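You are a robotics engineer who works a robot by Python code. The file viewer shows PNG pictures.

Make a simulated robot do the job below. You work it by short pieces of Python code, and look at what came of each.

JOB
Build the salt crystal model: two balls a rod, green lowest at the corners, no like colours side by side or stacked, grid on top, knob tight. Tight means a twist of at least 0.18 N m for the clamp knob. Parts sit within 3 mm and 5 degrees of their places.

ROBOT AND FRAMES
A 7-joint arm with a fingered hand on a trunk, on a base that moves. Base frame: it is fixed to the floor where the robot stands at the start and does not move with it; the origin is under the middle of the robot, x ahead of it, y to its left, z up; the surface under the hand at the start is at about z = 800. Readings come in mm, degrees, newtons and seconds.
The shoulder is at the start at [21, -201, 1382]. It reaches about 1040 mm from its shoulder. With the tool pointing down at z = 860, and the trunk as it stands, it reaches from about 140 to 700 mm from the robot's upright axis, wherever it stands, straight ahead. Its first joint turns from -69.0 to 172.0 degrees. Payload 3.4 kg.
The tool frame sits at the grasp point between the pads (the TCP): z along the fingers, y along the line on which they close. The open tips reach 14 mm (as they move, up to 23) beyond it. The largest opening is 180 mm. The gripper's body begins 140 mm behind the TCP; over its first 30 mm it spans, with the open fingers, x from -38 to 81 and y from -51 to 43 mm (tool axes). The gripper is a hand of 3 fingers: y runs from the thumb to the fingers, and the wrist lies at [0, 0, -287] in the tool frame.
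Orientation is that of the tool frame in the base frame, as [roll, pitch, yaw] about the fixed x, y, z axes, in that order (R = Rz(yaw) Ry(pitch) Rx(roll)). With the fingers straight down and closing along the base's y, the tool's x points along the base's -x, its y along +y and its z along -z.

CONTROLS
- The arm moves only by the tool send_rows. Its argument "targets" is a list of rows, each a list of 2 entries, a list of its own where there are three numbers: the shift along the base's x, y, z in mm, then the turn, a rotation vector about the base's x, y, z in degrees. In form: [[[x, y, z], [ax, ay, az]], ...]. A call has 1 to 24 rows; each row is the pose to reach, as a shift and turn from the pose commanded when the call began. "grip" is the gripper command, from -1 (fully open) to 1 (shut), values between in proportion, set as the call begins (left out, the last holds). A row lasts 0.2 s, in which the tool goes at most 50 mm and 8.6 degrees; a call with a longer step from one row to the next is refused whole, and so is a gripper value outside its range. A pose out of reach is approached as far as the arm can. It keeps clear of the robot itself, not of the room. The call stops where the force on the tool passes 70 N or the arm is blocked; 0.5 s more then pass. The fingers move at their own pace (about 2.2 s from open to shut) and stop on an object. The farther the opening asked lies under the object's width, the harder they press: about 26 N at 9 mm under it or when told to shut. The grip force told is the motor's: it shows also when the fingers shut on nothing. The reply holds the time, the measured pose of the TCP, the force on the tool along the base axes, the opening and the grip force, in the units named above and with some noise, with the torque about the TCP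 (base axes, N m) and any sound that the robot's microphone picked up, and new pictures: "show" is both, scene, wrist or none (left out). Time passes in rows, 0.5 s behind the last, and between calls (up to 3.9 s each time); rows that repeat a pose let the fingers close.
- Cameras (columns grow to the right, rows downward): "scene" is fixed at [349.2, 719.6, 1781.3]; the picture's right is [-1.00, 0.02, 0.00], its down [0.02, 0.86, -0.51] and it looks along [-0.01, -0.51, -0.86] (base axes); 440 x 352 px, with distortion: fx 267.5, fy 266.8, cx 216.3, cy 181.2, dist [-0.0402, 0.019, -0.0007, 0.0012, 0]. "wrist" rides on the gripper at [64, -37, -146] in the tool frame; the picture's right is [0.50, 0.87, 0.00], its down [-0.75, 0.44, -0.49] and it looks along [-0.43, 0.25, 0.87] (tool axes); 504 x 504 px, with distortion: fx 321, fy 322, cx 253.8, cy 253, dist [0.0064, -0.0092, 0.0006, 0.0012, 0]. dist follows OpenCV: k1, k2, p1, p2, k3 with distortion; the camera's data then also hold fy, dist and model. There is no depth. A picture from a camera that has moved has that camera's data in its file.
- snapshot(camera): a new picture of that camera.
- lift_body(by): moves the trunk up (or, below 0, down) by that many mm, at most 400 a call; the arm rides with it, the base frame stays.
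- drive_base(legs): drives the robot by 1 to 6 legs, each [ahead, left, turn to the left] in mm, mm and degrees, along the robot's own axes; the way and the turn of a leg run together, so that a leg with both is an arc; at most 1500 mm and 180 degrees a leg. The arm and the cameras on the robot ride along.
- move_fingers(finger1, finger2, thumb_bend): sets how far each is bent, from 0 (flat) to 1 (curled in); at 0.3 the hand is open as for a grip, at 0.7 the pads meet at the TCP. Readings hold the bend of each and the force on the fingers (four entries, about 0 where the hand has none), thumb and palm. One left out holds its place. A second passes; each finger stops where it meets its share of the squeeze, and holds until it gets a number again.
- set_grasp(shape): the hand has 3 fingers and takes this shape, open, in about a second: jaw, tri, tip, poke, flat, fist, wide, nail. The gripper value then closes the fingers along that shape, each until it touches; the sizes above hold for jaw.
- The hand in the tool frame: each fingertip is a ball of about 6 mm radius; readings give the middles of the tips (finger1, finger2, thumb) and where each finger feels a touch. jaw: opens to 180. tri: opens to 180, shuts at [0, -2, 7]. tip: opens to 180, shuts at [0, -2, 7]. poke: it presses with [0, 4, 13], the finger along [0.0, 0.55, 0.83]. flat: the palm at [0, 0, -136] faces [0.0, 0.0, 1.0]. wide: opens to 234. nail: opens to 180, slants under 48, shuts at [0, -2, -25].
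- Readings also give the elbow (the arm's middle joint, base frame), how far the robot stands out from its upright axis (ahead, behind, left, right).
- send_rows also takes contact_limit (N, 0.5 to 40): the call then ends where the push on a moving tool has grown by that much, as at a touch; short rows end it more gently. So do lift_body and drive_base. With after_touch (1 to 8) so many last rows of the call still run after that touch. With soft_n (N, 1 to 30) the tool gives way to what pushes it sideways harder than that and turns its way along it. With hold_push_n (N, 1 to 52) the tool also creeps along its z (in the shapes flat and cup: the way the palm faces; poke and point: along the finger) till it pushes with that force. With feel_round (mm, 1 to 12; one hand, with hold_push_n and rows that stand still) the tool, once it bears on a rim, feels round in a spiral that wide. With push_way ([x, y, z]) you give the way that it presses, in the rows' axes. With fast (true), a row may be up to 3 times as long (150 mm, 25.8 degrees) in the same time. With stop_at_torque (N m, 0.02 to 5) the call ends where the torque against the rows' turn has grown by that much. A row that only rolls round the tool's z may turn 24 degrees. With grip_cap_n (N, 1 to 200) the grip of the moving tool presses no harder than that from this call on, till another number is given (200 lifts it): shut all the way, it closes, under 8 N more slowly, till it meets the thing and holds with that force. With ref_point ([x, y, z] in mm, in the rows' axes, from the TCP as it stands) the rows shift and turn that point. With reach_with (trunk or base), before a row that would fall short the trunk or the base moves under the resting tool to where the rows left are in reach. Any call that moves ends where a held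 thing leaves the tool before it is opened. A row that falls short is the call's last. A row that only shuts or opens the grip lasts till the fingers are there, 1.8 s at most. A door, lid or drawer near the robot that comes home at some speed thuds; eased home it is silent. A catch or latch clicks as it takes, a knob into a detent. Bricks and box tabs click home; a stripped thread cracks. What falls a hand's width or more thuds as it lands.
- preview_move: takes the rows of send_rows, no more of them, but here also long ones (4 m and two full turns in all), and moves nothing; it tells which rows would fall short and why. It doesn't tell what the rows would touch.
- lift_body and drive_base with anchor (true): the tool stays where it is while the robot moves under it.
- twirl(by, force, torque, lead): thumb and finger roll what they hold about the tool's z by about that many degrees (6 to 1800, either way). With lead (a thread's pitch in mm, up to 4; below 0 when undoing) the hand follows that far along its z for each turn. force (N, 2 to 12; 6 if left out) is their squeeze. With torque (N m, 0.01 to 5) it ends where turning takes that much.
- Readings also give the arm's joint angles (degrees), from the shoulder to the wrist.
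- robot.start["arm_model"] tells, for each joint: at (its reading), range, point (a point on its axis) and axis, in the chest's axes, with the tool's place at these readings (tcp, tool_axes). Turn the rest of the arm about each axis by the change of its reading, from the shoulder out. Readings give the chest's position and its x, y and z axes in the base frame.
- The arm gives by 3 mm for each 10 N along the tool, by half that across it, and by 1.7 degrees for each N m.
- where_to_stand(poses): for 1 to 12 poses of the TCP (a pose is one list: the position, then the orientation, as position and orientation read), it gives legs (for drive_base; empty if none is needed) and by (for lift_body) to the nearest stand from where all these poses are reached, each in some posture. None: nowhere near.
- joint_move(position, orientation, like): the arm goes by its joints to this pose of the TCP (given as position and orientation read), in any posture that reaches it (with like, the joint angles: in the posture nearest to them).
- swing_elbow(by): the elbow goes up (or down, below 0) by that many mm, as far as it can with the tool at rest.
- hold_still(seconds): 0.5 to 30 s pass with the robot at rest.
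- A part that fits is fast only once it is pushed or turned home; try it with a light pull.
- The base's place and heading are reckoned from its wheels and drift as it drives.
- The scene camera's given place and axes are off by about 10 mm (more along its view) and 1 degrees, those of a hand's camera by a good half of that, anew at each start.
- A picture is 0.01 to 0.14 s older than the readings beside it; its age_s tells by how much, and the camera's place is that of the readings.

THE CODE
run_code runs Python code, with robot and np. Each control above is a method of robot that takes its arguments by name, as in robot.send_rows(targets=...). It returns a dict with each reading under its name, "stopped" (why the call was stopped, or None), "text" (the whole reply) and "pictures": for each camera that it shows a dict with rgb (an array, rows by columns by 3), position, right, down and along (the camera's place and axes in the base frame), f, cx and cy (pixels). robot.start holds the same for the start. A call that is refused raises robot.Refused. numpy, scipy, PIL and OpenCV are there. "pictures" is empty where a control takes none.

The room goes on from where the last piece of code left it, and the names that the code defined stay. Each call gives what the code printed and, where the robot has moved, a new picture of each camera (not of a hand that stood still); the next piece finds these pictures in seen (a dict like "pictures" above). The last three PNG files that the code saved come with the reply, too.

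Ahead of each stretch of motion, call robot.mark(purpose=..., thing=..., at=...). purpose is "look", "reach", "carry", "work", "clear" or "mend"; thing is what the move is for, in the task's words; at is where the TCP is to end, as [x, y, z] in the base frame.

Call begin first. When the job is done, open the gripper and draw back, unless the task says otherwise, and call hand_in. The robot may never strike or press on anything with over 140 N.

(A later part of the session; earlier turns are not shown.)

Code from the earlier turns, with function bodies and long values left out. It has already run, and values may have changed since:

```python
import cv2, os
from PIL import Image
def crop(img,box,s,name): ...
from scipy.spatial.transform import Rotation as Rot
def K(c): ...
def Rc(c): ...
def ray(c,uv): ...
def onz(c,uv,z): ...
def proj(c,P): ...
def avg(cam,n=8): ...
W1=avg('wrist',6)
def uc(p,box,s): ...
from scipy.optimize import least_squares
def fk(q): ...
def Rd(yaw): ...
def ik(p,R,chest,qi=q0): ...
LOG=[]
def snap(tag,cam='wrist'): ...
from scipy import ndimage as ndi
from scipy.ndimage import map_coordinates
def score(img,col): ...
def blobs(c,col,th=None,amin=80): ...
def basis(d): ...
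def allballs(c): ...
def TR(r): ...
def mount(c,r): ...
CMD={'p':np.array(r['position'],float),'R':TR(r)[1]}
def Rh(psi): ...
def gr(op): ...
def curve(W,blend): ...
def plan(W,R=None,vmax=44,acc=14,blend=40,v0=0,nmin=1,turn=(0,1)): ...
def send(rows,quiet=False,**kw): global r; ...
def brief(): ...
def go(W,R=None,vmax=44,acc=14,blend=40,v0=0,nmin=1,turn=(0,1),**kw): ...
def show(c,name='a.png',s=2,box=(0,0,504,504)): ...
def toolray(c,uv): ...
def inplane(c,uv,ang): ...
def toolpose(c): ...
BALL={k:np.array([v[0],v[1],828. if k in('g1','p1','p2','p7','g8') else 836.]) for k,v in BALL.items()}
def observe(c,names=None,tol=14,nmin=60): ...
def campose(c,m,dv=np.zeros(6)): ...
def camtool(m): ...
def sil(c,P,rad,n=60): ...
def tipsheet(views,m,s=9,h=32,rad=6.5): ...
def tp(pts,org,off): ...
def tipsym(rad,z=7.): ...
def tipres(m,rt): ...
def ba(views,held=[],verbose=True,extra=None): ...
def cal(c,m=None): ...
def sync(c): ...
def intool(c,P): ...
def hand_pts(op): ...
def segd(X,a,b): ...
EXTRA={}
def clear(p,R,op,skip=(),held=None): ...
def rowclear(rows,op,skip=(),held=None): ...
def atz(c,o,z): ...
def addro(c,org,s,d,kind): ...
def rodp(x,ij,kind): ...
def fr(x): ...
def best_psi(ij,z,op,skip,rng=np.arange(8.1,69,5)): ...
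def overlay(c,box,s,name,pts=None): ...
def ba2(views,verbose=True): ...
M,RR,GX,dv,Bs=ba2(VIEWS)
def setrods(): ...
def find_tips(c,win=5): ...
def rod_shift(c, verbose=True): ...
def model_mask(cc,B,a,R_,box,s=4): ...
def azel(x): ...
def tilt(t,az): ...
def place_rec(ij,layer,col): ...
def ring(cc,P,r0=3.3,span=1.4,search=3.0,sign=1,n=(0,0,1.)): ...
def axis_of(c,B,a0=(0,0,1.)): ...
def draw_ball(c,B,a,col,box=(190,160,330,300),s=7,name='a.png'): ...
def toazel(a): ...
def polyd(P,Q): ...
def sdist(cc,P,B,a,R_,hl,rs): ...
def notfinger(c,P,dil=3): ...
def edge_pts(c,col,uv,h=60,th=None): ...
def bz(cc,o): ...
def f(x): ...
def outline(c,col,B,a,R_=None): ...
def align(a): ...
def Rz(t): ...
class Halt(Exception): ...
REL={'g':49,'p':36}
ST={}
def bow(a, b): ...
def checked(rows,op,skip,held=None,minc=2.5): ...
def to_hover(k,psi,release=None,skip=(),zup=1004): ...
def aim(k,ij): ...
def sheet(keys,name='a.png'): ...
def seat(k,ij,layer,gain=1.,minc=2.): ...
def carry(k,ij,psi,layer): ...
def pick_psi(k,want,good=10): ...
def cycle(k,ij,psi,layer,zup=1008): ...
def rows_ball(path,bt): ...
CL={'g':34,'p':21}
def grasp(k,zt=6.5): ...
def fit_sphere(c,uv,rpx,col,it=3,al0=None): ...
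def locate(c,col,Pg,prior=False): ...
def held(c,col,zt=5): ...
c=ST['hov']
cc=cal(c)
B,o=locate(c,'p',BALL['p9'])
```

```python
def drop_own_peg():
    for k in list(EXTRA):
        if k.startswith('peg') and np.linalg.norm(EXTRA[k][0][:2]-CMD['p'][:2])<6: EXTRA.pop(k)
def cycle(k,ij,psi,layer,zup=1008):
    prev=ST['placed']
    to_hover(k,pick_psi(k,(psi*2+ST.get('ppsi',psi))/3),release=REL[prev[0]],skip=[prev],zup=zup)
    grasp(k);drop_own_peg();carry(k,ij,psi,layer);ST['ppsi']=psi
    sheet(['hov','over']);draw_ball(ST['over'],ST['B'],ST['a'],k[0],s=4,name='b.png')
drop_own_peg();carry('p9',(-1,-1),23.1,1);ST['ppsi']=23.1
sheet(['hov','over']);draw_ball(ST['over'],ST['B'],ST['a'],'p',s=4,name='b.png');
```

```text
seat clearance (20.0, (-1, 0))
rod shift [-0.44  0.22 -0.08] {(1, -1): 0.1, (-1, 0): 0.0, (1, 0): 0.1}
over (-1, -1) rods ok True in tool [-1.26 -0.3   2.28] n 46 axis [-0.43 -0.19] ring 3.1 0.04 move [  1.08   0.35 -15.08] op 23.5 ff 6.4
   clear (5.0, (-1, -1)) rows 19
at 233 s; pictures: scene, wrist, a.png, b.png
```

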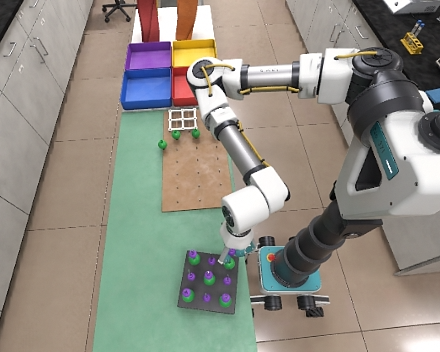

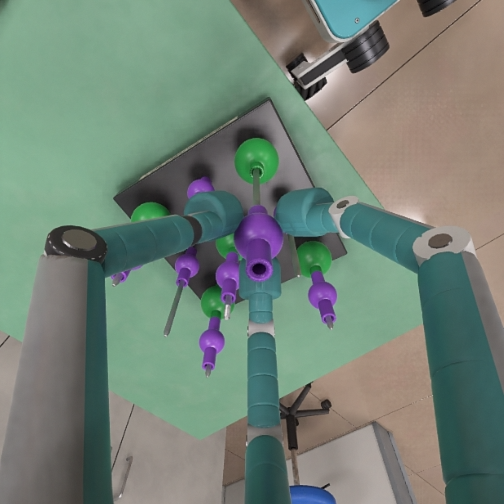

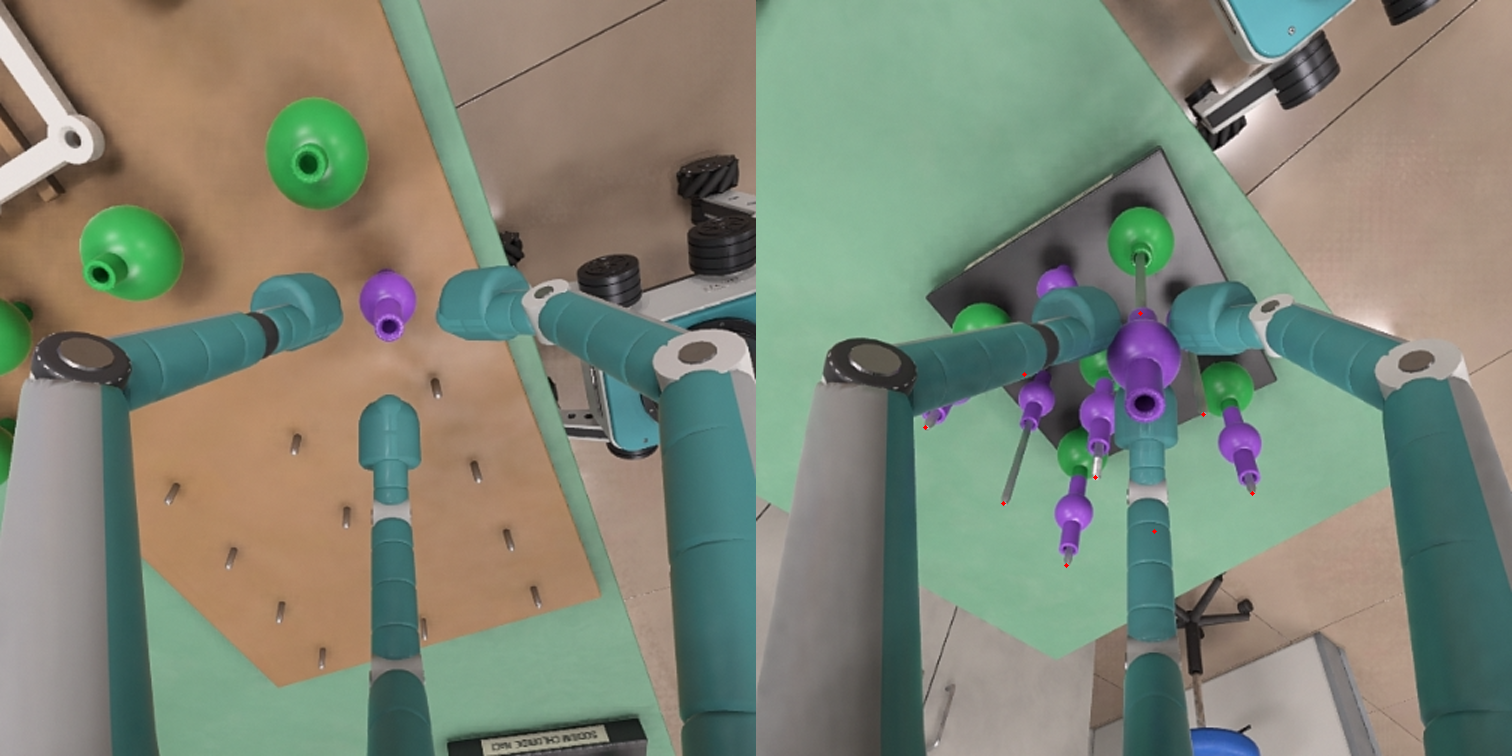

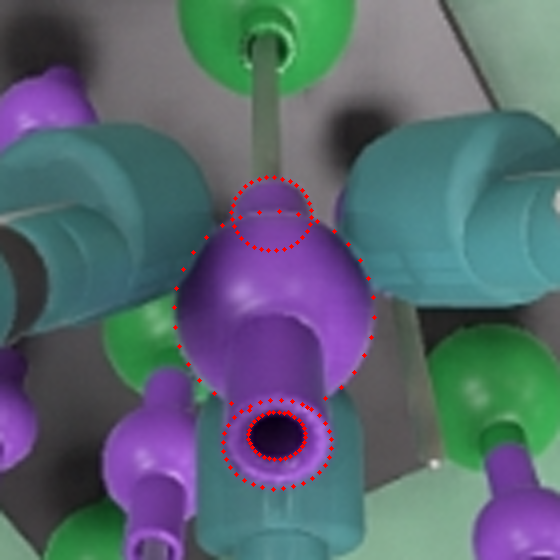

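```python
CL['g']=33;grasp.__defaults__=(5.8,)
EXTRA['gridedge']=(np.array([441,-143,820.]),np.array([560,-133,820.]),9)
seat('p9',(-1,-1),1,gain=.6)
cycle('g8',(0,1),53.1,1,zup=1004)
```

```text
thread F [-0.3, 0.5, 1.2] [305.0, 504.7, 964.0] clear (20.7, (-1, 0))
down F [0.3, 1.7, 0.2] [305.1, 504.6, 915.8] [305.19 503.73 915.7 ] op 22.7
pick psi g8 (16.5, np.float64(45.0))
hover g8 clear (17.2, (-1, -1)) rows 20 B [587.75 -21.23 836.88] at z [587.73 -21.35 837.2 ] prev [590.03 -21.68 837.2 ] n 120 rms 0.08 axis [-0.2   0.32]
at g8 clear (16.2, 'g7') in tool [ 0.66 -0.2   6.14] n 113 rms 0.16 F [-0.2, -0.4, -0.3]
grip g8 op 37.3 ff 8.3 [6.0, 6.1, 0.0, 0.0, 6.6, 0.0] touch [[17.2, 10.0, 6.4], [-17.4, 9.0, 6.8], [0.1, -20.5, 5.9]] in tool [-0.2  -0.1   5.51] n 89 axis [0.85 2.74] ring 3.2 0.07 F [-0.2, 0.1, 0.5]
seat clearance (9.3, 'pL1_02')
rod shift [-0.09  0.46  0.16] {(-1, 0): 0.2, (1, 0): 0.3, (1, 1): 0.2}
over (0, 1) rods ok True in tool [-0.22 -0.47  4.79] n 87 axis [-0.09 -0.48] ring 3.1 0.05 move [  0.53   0.58 -14.54] op 37.1 ff 8.0
   clear (5.0, (0, 1)) rows 22
at 252 s; pictures: scene, wrist, a.png, b.png
```

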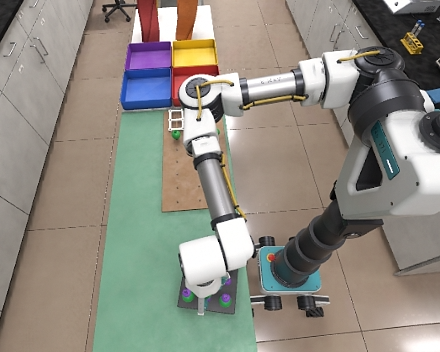

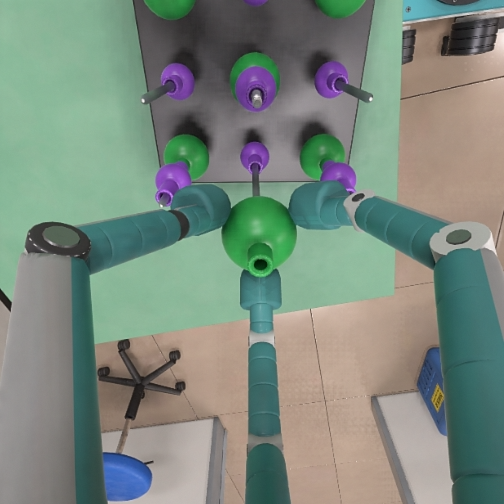

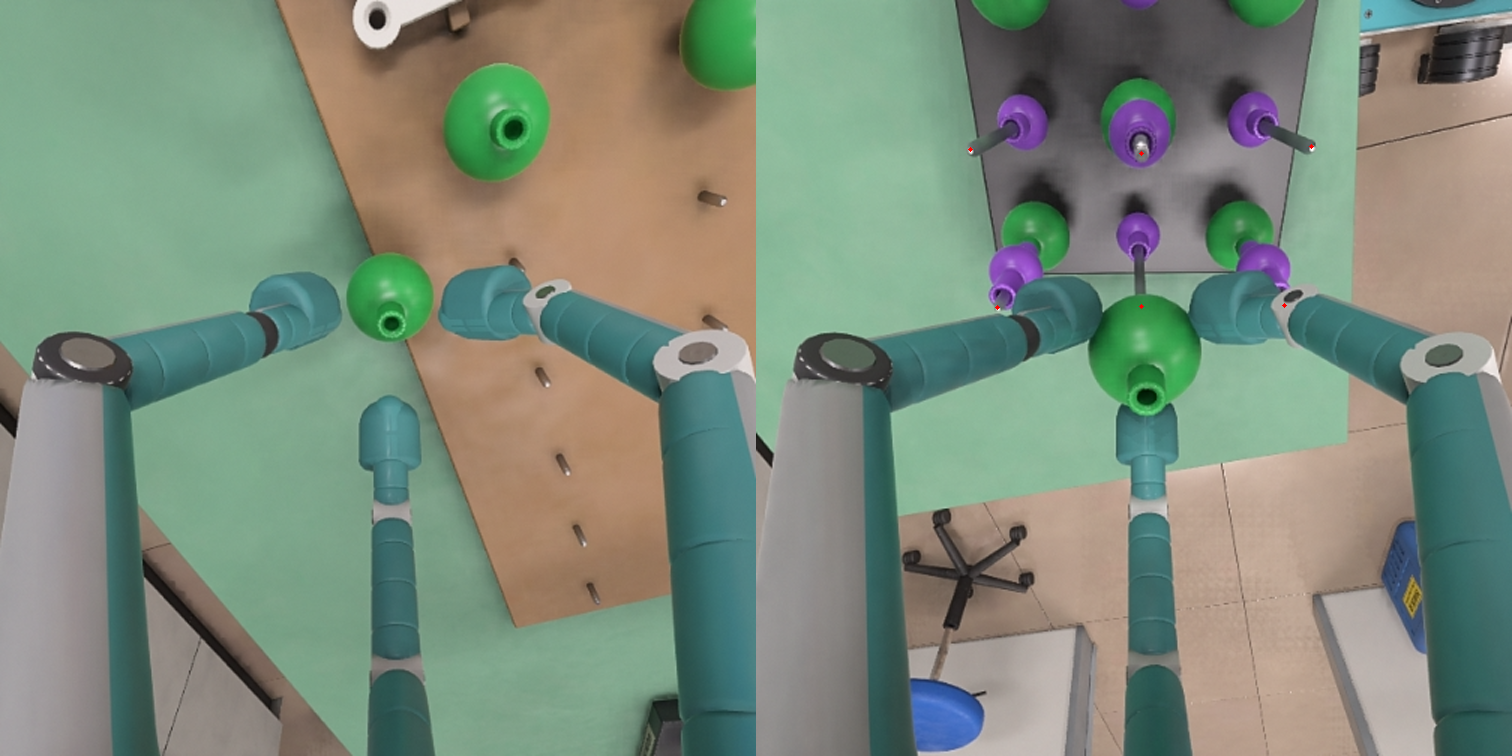

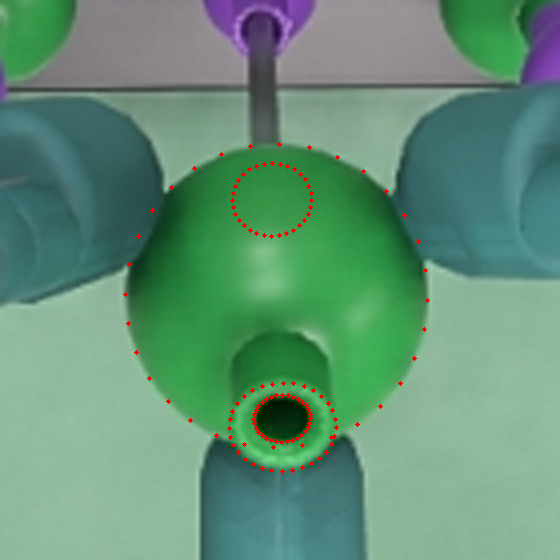

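```python
seat('g8',(0,1),1,gain=.6)
cycle('g7',(1,0),83.1,1,zup=1012)
```

```text
thread F [-0.9, -0.3, 0.1] [379.9, 616.8, 967.8] clear (11.6, 'pL1_02')
down F [0.0, -0.1, 0.3] [380.8, 617.4, 919.3] [380.54 616.26 918.83] op 38.4
pick psi g7 (17.0, np.float64(75.0))
hover g7 clear (8.7, 'pL1_22') rows 23 B [530.97 -77.84 837.46] at z [530.97 -77.84 837.47] prev [533.22 -77.83 837.47] n 120 rms 0.06 axis [-0.76  0.27]
at g7 clear (17.1, 'gridedge') in tool [ 0.28 -0.27  5.32] n 113 rms 0.13 F [-0.1, -0.4, -0.4]
grip g7 op 37.7 ff 7.4 [6.1, 6.1, 0.0, 0.0, 6.5, 0.1] touch [[18.8, 9.9, 6.5], [-17.3, 10.6, 5.4], [0.9, -19.2, 5.2]] in tool [0.19 0.6  5.55] n 88 axis [-1.86  2.28] ring 3.2 0.06 F [0.9, -0.2, -0.5]
seat clearance (8.8, 'pL1_20')
rod shift [ 0.92 -0.6   0.57] {(0, -1): 0.0, (1, -1): 0.4, (-1, 1): 0.1, (0, 1): 0.2, (1, 1): 0.3}
over (1, 0) rods ok True in tool [ 0.72 -0.02  4.68] n 73 axis [-0.43  0.94] ring 3.1 0.04 move [  0.52   1.66 -15.42] op 37.7 ff 7.9
   clear (5.0, (1, 0)) rows 21
at 271 s; pictures: scene, wrist, a.png, b.png
```

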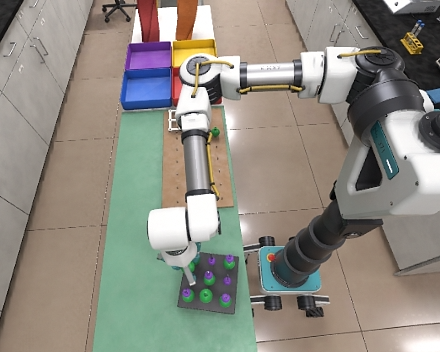

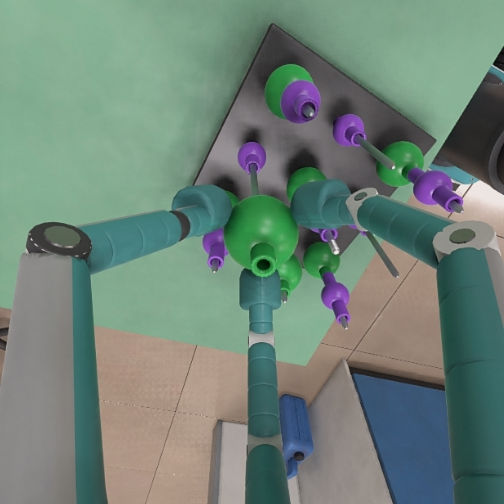

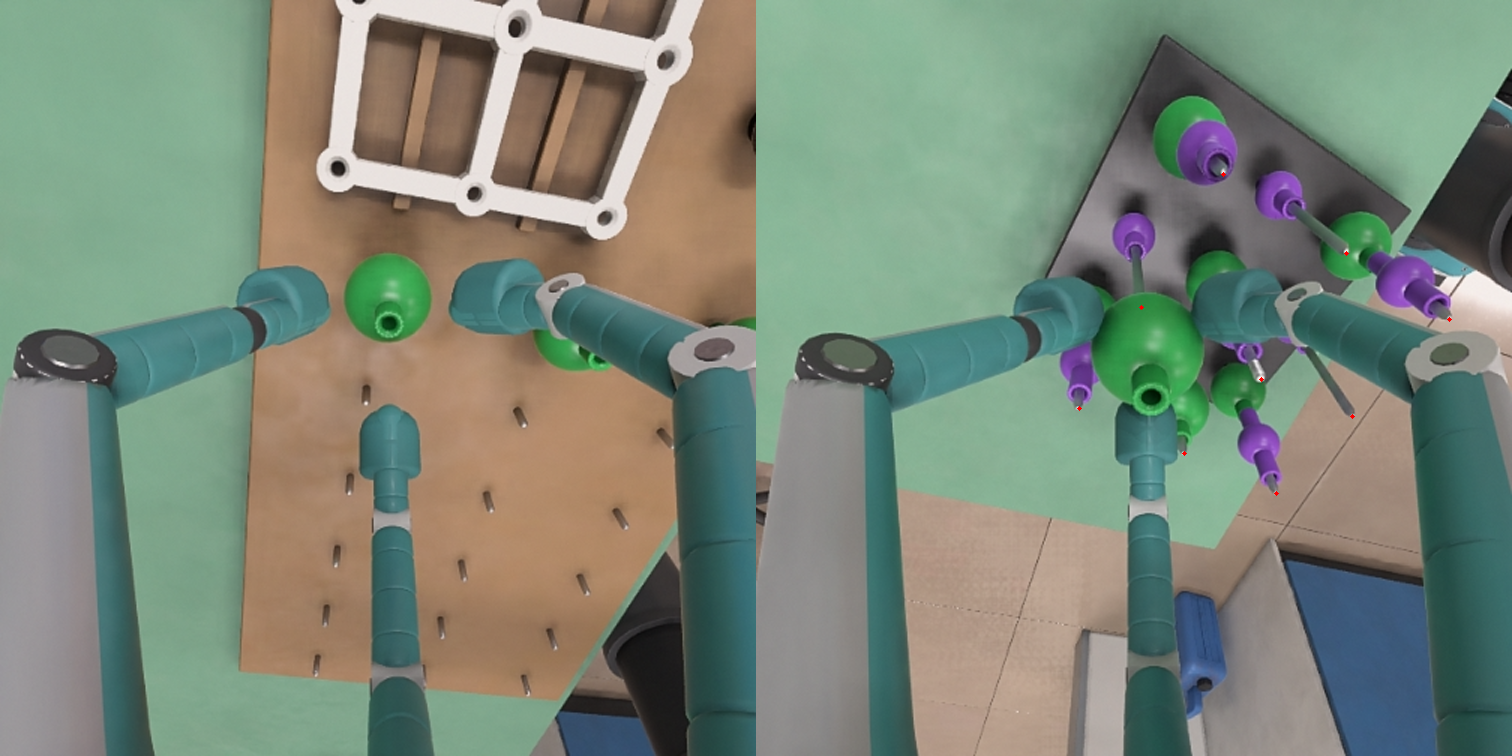

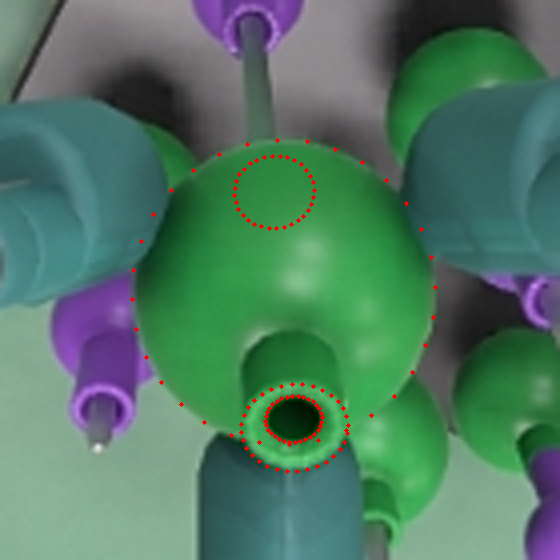

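```python
seat('g7',(1,0),1,gain=.6)
cycle('g6',(-1,0),23.1,1,zup=1006)
```

```text
thread F [0.5, -1.0, -0.3] [432.2, 551.6, 966.6] clear (12.0, 'pL1_22')
down F [0.0, -1.0, -0.1] [432.4, 551.3, 918.7] [432.74 549.55 918.9 ] op 38.6
pick psi g6 (13.1, np.float64(45.0))
hover g6 clear (9.7, 'pL1_22') rows 21 B [442.42 -83.21 837.16] at z [442.4  -83.33 837.47] prev [443.16 -85.41 837.47] n 120 rms 0.07 axis [-0.46 -0.02]
at g6 clear (14.6, 'gridedge') in tool [ 1.03 -0.33  5.03] n 110 rms 0.11 F [-0.1, 0.2, 1.2]
grip g6 op 38.4 ff 7.5 [6.4, 6.0, 0.0, 0.0, 6.9, 0.0] touch [[17.1, 10.0, 6.2], [-17.0, 9.2, 5.8], [0.6, -19.5, 6.0]] in tool [ 0.09 -0.24  3.78] n 87 axis [0.8  2.17] ring 3.2 0.05 F [-0.2, -1.2, -0.4]
seat clearance (9.2, 'pL1_00')
rod shift [ 1.05 -0.96 -0.62] {(-1, -1): 0.3, (0, -1): 0.2, (1, -1): 0.3, (1, 0): 0.3, (-1, 1): 0.4}
over (-1, 0) rods ok True in tool [-0.21 -0.63  2.76] n 59 axis [-0.01 -0.5 ] ring 3.1 0.05 move [  0.83   0.33 -15.9 ] op 38.2 ff 8.2
   clear (5.0, (-1, 0)) rows 22
at 290 s; pictures: scene, wrist, a.png, b.png
```

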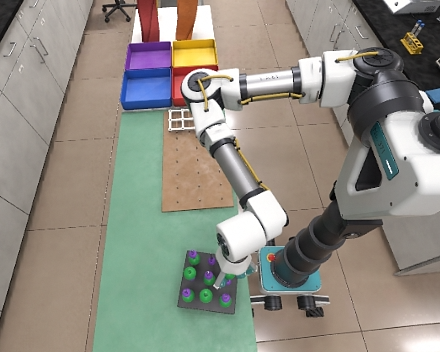

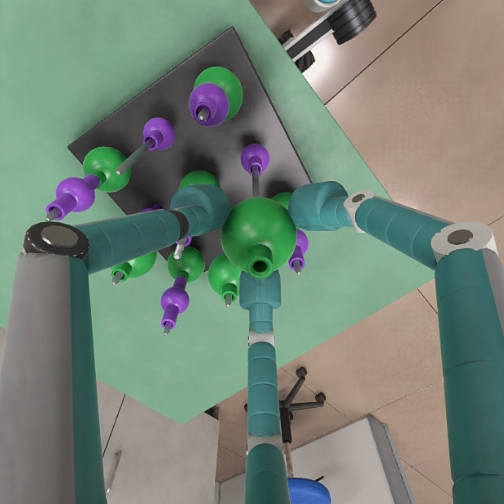

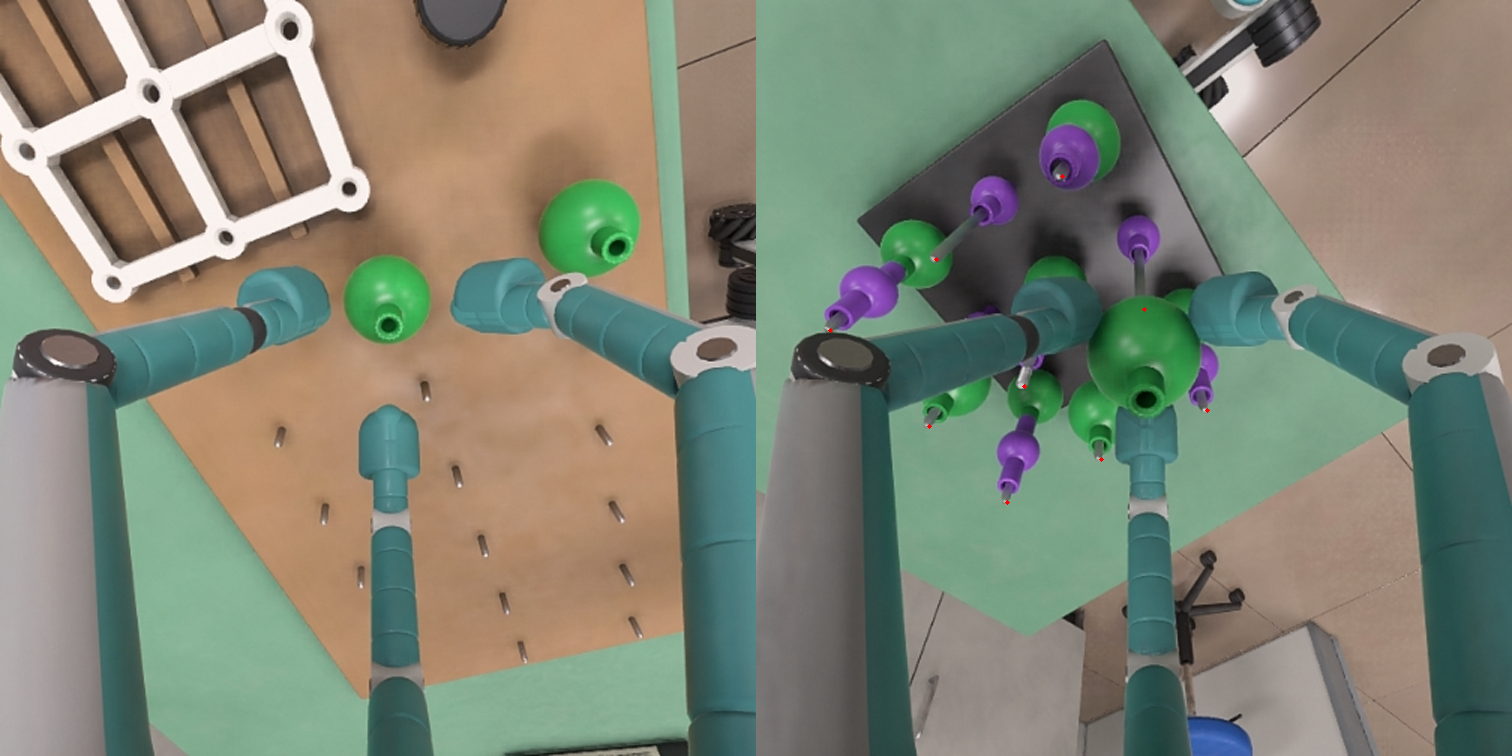

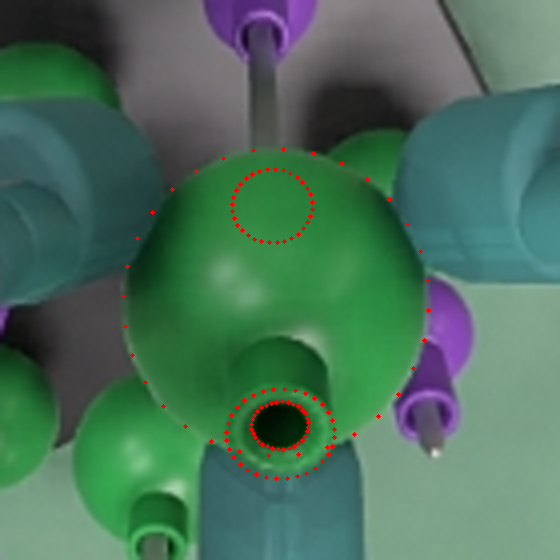

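```python
seat('g6',(-1,0),1,gain=.6)
cycle('g9',(0,-1),-6.9,1,zup=1006)
```

```text
thread F [-0.6, 0.1, -0.4] [313.4, 563.2, 963.9] clear (10.7, 'pL1_00')
down F [-0.3, -0.2, -0.9] [313.6, 563.8, 915.3] [313.15 565.08 916.33] op 38.8
pick psi g9 (28.7, np.float64(5.0))
hover g9 clear (9.3, 'pL1_02') rows 22 B [352.12 -92.04 837.89] at z [352.29 -91.9  837.3 ] prev [352.26 -93.38 837.3 ] n 120 rms 0.05 axis [0.37 0.64]
at g9 clear (28.2, 'peg05') in tool [-0.29 -0.63  4.76] n 110 rms 0.10 F [0.5, -0.9, -0.5]
grip g9 op 38.7 ff 7.9 [5.3, 5.6, 0.1, 0.0, 5.9, 0.0] touch [[17.0, 9.7, 6.3], [-15.2, 9.3, 5.1], [-0.5, -20.1, 5.4]] in tool [ 0.2  -0.49  3.31] n 84 axis [0.06 1.33] ring 3.1 0.07 F [0.7, -1.3, -1.1]
seat clearance (9.6, 'pL1_20')
rod shift [ 0.06 -0.29 -0.57] {(-1, -1): 0.1, (-1, 0): 0.0, (-1, 1): 0.1, (0, 1): 0.2}
over (0, -1) rods ok True in tool [ 0.2  -0.63  2.07] n 72 axis [-0.06 -0.77] ring 3.1 0.04 move [  0.41  -0.31 -13.46] op 38.8 ff 7.9
   clear (5.0, (0, -1)) rows 20
at 309 s; pictures: scene, wrist, a.png, b.png
```

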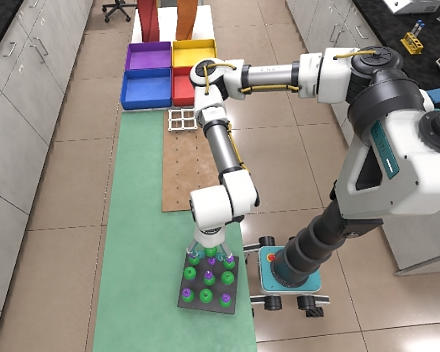

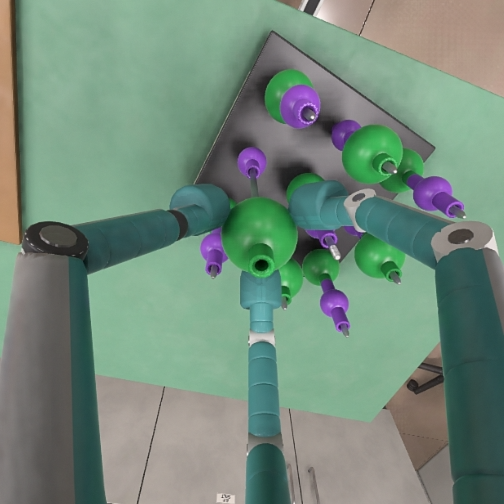

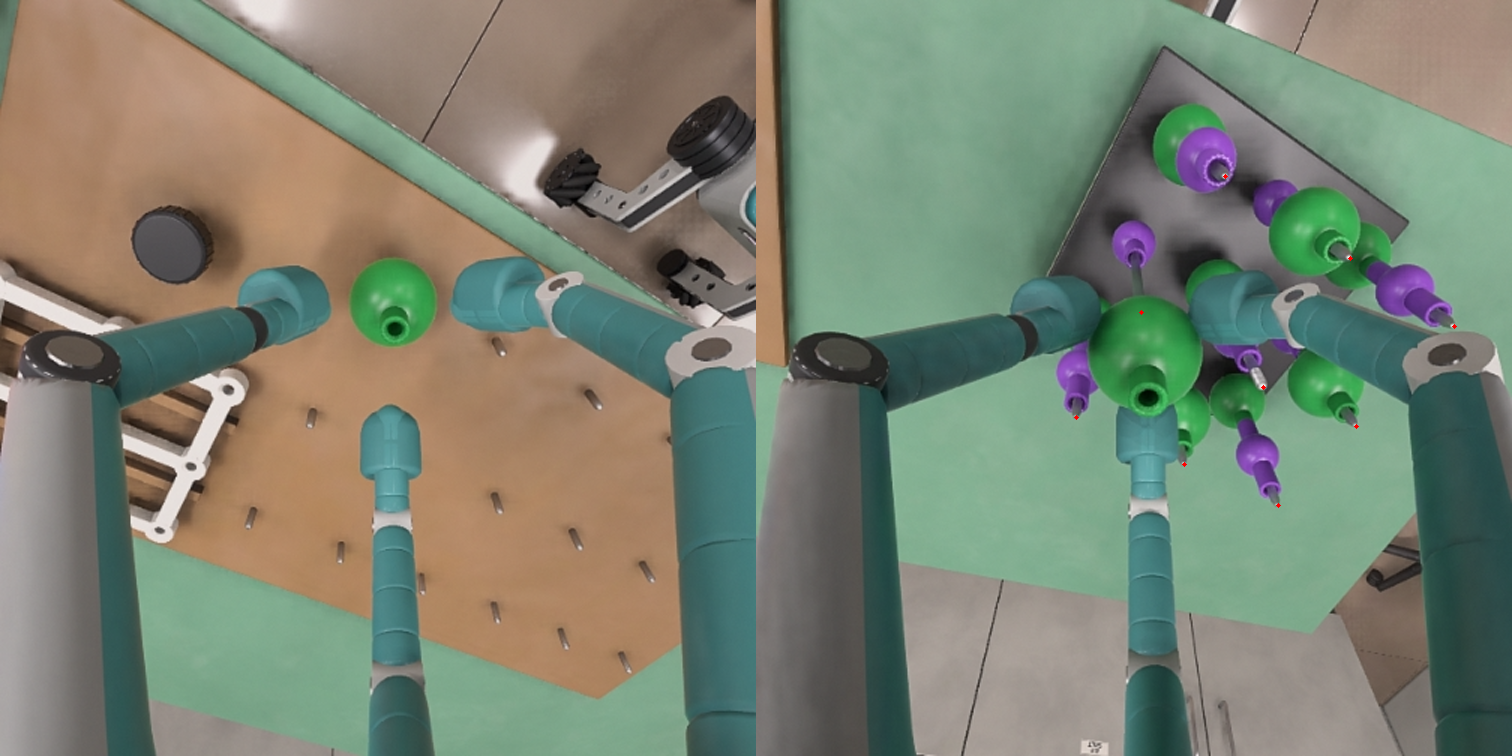

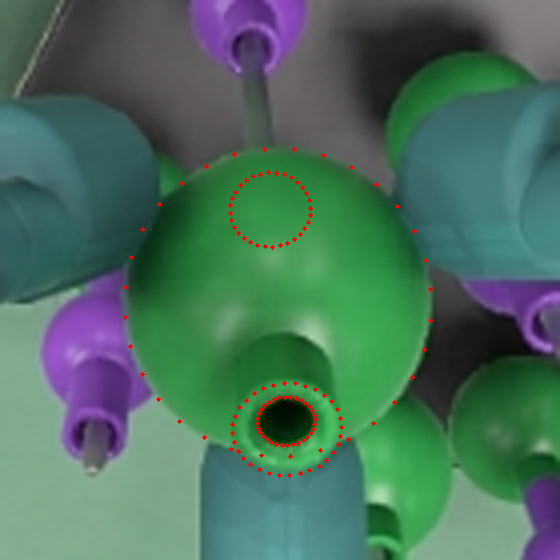

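```python
seat('g9',(0,-1),1,gain=.6)
LG={c['tag']:c for c in LOG if c['cam']=='wrist'}
crop(LG['hov_g7']['rgb'],(190,0,504,180),4.5,'a.png')
crop(LG['hov_g6']['rgb'],(0,0,360,220),4,'b.png')
ims=[cv2.resize(LG[k]['rgb'],None,fx=1.5,fy=1.5,interpolation=cv2.INTER_CUBIC) for k in ('at_g9','at_g6','at_g7','hov_p8')]
Image.fromarray(np.vstack([np.hstack(ims[:2]),np.hstack(ims[2:])])).save('c.png')
```

```text
thread F [0.4, -0.3, -0.2] [365.3, 497.5, 964.4] clear (11.1, 'pL1_20')
down F [-1.0, 0.3, -0.3] [366.6, 498.4, 917.0] [365.91 497.44 917.92] op 38.7
at 312 s; pictures: scene, wrist, a.png, b.png, c.png
```

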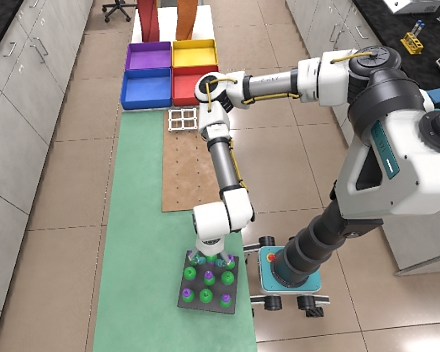

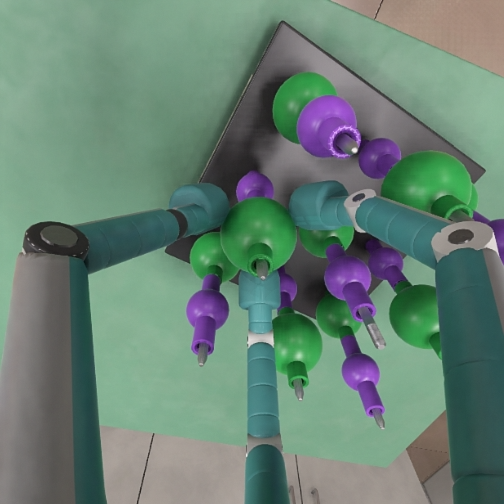

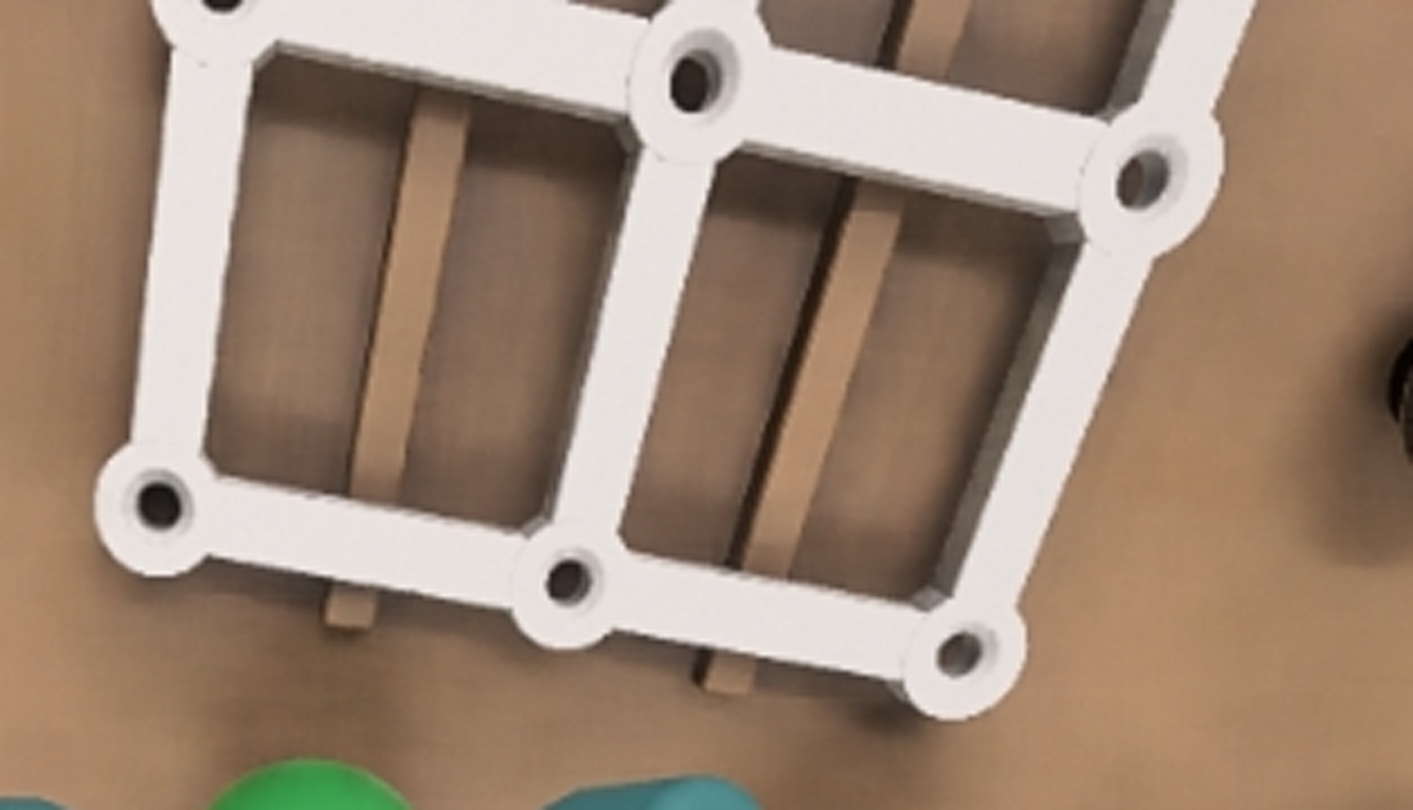

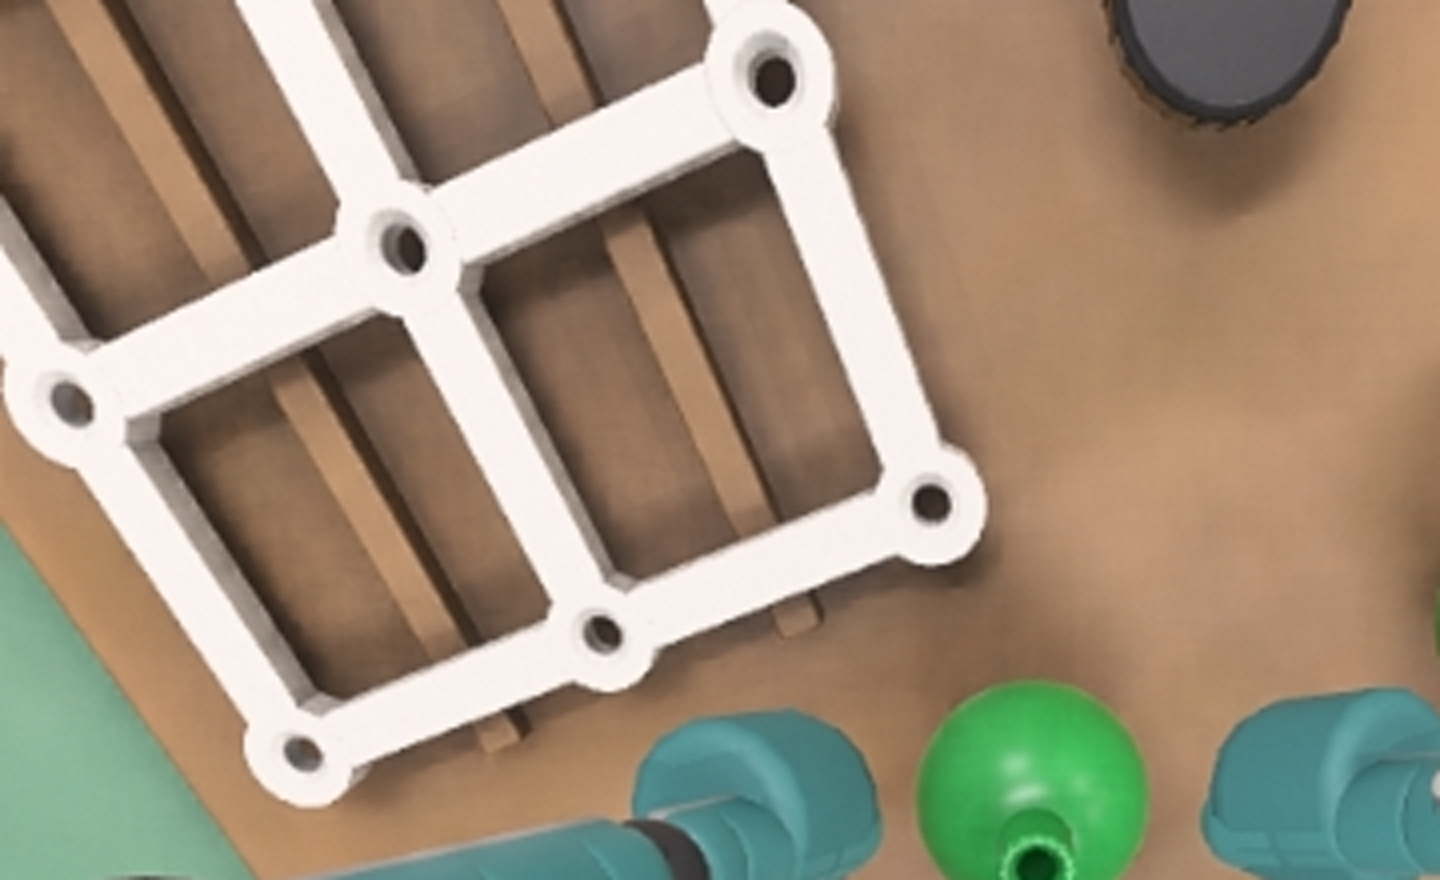

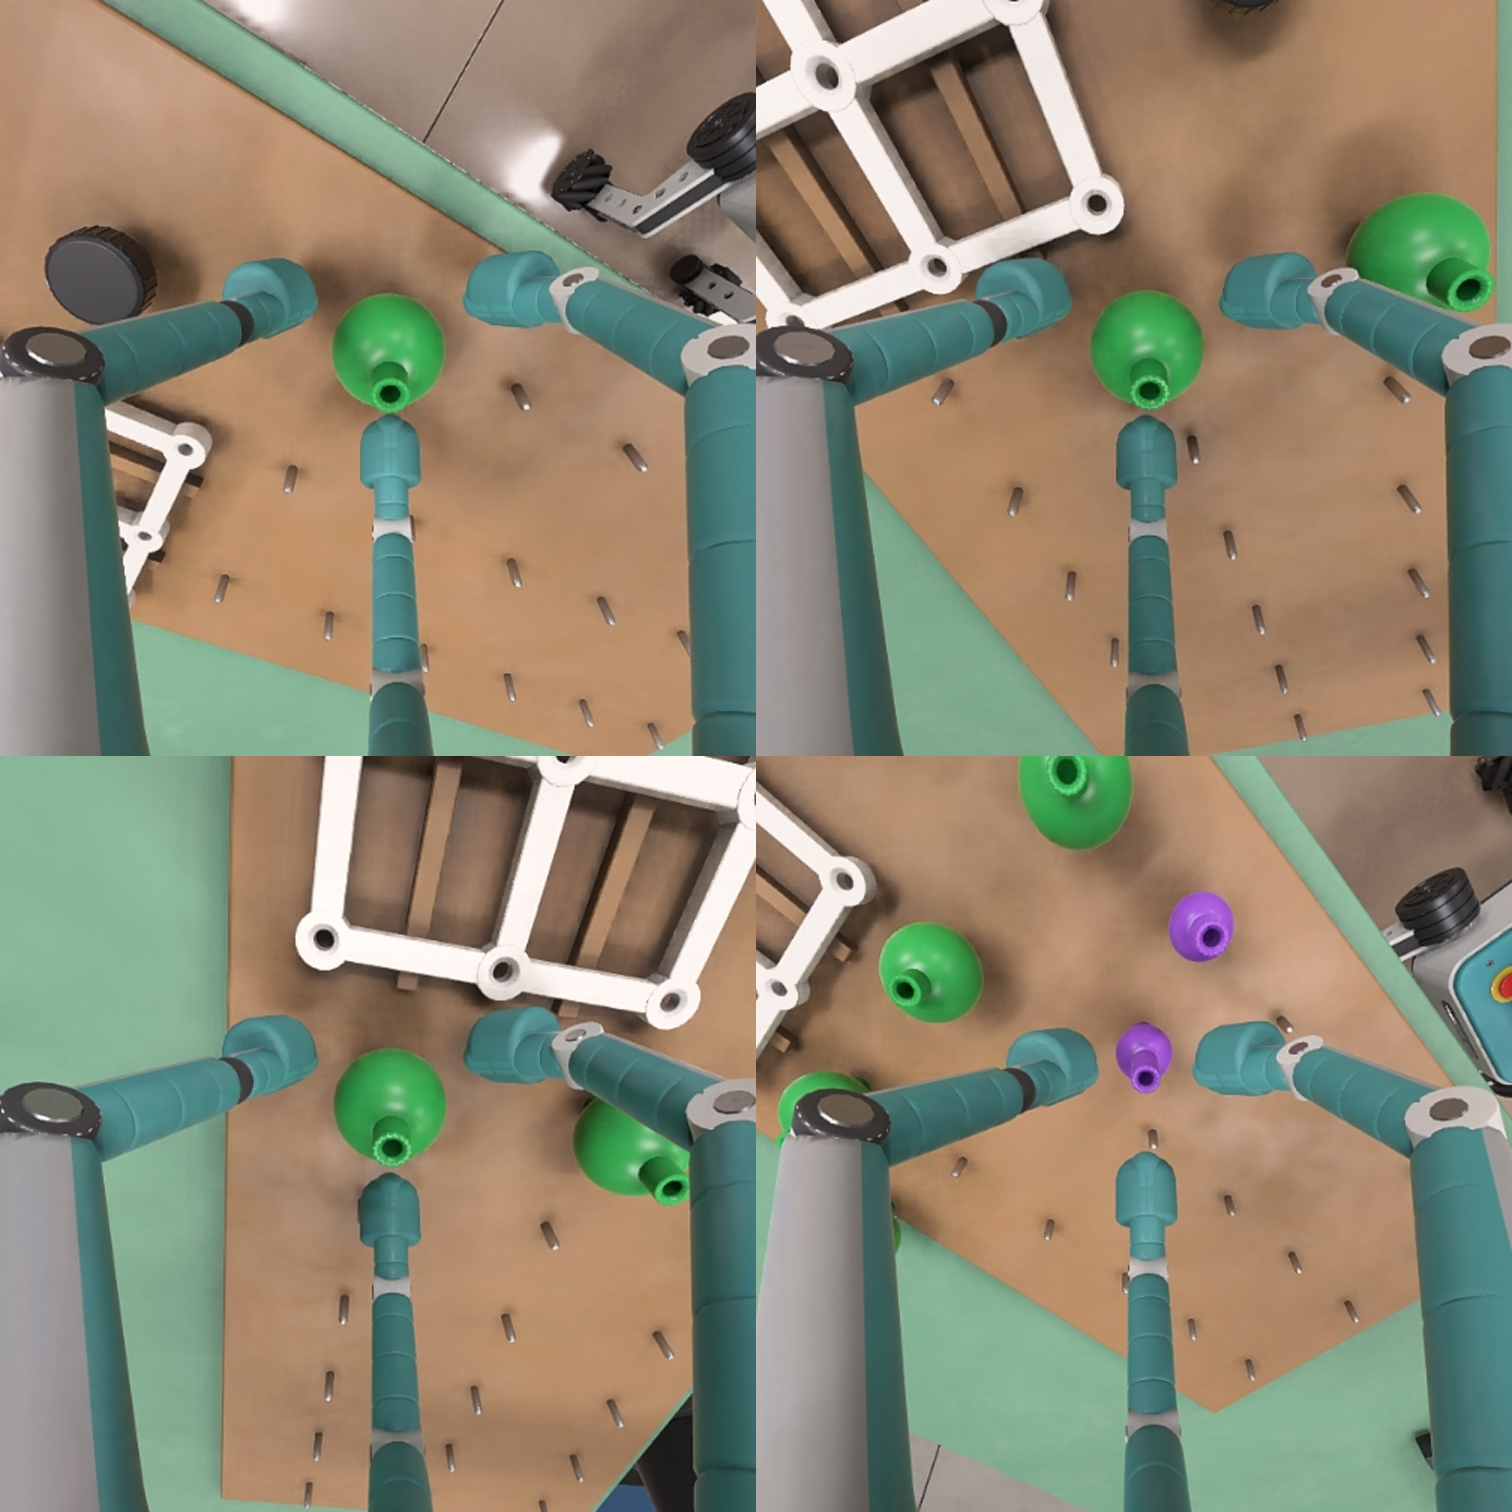

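```python
def grid_outline(rb=9.,hw=5.):
    P=[];N=[]
    for i in(-1,0,1):
        for j in(-1,0,1):
            for an in np.arange(0,360,15.):
                n=np.array([np.cos(np.radians(an)),np.sin(np.radians(an))]);q=np.array([i,j])*60+rb*n
                inb=any(abs(q[a]-60*k)<hw+1.5 and abs(q[1-a])<60 for a in(0,1) for k in(-1,0,1))
                if not inb: P.append(np.r_[np.array([i,j])*60,1,0]);N.append(n)
    for a in(0,1):
        for k in(-1,0,1):
            for t in np.r_[np.arange(-46,-13,4.),np.arange(14,47,4.)]:
                for sg in(-1,1):
                    q=np.zeros(2);q[a]=60*k;q[1-a]=t;n=np.zeros(2);n[a]=sg;P.append(np.r_[q,0,1]);N.append(n)
    return np.array(P),np.array(N)
GP,GN=grid_outline()
def gpose(x): return np.array(x[:3]),Rot.from_euler('xyz',[x[4],x[5],x[3]],degrees=True).as_matrix()
def gpts(x,rb,hw,dz=0):
    p,R=gpose(x);q=GP[:,:2]+GN*(GP[:,2]*rb+GP[:,3]*hw)[:,None];return np.c_[q,np.full(len(q),dz)]@R.T+p,np.c_[GN,0*GN[:,0]]@R.T
def grid_edges(c,x,rb,hw,w=6,dz=0,facing=False):
    cc=cal(c);X,Nn=gpts(x,rb,hw,dz);v=cc['position']-X;v/=np.linalg.norm(v,axis=1,keepdims=True);fc=(v*Nn).sum(1)
    u=proj(cc,X);n=proj(cc,X+Nn*.5)-u;T=proj(cc,X+np.cross(Nn,[0,0,1.])*.5)-u;T/=np.linalg.norm(T,axis=1,keepdims=True);n=n-T*(n*T).sum(1,keepdims=True);n/=np.linalg.norm(n,axis=1,keepdims=True)
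    img=c['rgb'].astype(float);g=img.min(2);out=[];t=np.arange(-w,w+.01,.25);wl=np.percentile(g,99)
    for i in np.where(((fc>.2) if facing else (fc<-.02))&(u.min(1)>w+2)&(u.max(1)<501-w))[0]:
        q=u[i]+t[:,None]*n[i];s=map_coordinates(g,[q[:,1],q[:,0]],order=1)
        D=-ndi.gaussian_filter1d(s,2,order=1,mode='nearest');j=D.argmax()
        if j<4 or j>len(t)-5 or D[j]<(1.2 if facing else 4): continue
        col=img[int(q[min(j+10,len(t)-1),1]),int(q[min(j+10,len(t)-1),0])]
        if col[2]>col[1]*.92 and col[0]<col[1]*.8: continue
        if not facing and s[max(j-8,0)]<.75*wl: continue
        ww=np.clip(D[j-4:j+5]-.4*D[j],0,None);out.append((i,u[i]+n[i]*(ww*t[j-4:j+5]).sum()/ww.sum(),n[i]))
    return np.array([o[0] for o in out]),np.array([o[1] for o in out]),np.array([o[2] for o in out])
def fit_grid(c,x,rb=9.,hw=5.,flat=True,free=False,ws=(9,5,3)):
    x=np.array(x,float);cc=cal(c)
    for w in ws:
        I,U,Nn=grid_edges(c,x,rb,hw,w)
        def f(y):
            return np.r_[((proj(cc,gpts(y,y[6],y[7])[0][I])-U)*Nn).sum(1),(y[4:6]-x[4:6])*(30 if flat else .1),(y[6:]-[rb,hw])*(.3 if free else 100)]
        s=least_squares(f,np.r_[x,rb,hw],loss='cauchy',f_scale=1.5 if w>6 else .5);x=s.x[:6]
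    return x,s.x[6:],len(I),float(np.median(np.abs(s.fun[:-4])))
def draw_grid(c,x,name,box=(0,0,504,504),s=2,dz=None):
    P=gpts(x,RB,HW)[0]
    if dz: P=np.vstack([P,gpts(x,RB,HW,dz)[0]])
    P=P[(P-cal(c)['position'])@cal(c)['along']>20]
    return overlay(c,box,s,name,P)
RB,HW=9.,5.
cc=cal(LG['hov_g6']);h=onz(cc,uc([(770,77),(400,248),(930,505),(603,632),(303,750)],(0,0),4),824);print(h)
x0=np.r_[h[1],4.7,0,0]
for k in ('hov_g6','hov_g7','at_g6','at_g7'):
    print(k,fit_grid(LG[k],x0,free=True))
```

```text
[[ 451.76 -191.21  824.  ]
 [ 511.66 -186.12  824.  ]
 [ 446.51 -131.44  824.  ]
 [ 505.86 -126.67  824.  ]
 [ 565.4  -121.67  824.  ]]
hov_g6 (array([ 511.43, -185.93,  824.97,    4.94,    0.  ,   -0.01]), array([9.22, 4.84]), 89, 0.11547914570695705)
hov_g7 (array([ 510.5 , -188.28,  825.15,    4.97,   -0.  ,    0.  ]), array([9.08, 4.85]), 86, 0.1029469365103658)
at_g6 (array([ 510.55, -187.09,  825.32,    4.9 ,    0.  ,   -0.  ]), array([9.11, 4.85]), 54, 0.07317985574782769)
at_g7 (array([ 511.92, -186.17,  824.55,    4.84,    0.  ,    0.  ]), array([9.07, 4.78]), 68, 0.11597844479626551)
at 312 s; pictures: none, as the robot has not moved
```

```python
RB,HW=9.1,4.85
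for k in ('hov_g6','hov_g7','at_g6','at_g7'):
    c=LG[k];x=fit_grid(c,x0,RB,HW)[0];cc=cal(c);dz=-8.
    for it in range(2):
        I,U,Nn=grid_edges(c,x,RB,HW,3.5,dz,True)
        s=least_squares(lambda d:((proj(cc,gpts(x,RB,HW,d[0])[0][I])-U)*Nn).sum(1),[dz],loss='cauchy',f_scale=.5);dz=s.x[0]
    print(k,dz,len(I),np.median(np.abs(s.fun)))
c=LG['hov_g6'];xg=fit_grid(c,x0,RB,HW)[0];p,R=gpose(xg)
print('rail ends',(onz(cal(c),uc([(783,639),(820,625),(487,757),(520,743)],(0,0),4),xg[2]+dz)-p)@R)
c=LG['hov_g7'];x=fit_grid(c,x0,RB,HW)[0];p,R=gpose(x)
print('rail ends',(onz(cal(c),uc([(327,627),(372,630),(707,690),(750,695)],(190,0),4.5),x[2]+dz)-p)@R)
draw_grid(LG['at_g6'],fit_grid(LG['at_g6'],x0,RB,HW)[0],'a.png',(0,0,260,230),5,dz)
a1=crop(LG['hov_g9']['rgb'],(70,120,165,205),8,'b.png');a2=crop(LG['at_g9']['rgb'],(20,135,115,220),8,'b.png');Image.fromarray(np.hstack([a1,a2])).save('b.png')
crop(W1['rgb'],(400,130,460,190),10,'c.png');
```

```text
hov_g6 -8.361623299246718 25 0.06849189588179903
hov_g7 -8.413650701031578 10 0.11052597165488572
at_g6 -8.12818002168607 14 0.032969325205257194
at_g7 -8.429756550732998 17 0.0960650981748637
rail ends [[-26.73  72.37  -8.43]
 [-33.82  72.41  -8.43]
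 [ 33.33  73.02  -8.44]
 [ 26.29  72.8   -8.44]]
rail ends [[ 33.    73.17  -8.43]
 [ 26.17  72.44  -8.43]
 [-26.91  72.42  -8.43]
 [-33.74  72.03  -8.43]]
at 312 s; pictures: a.png, b.png, c.png
```

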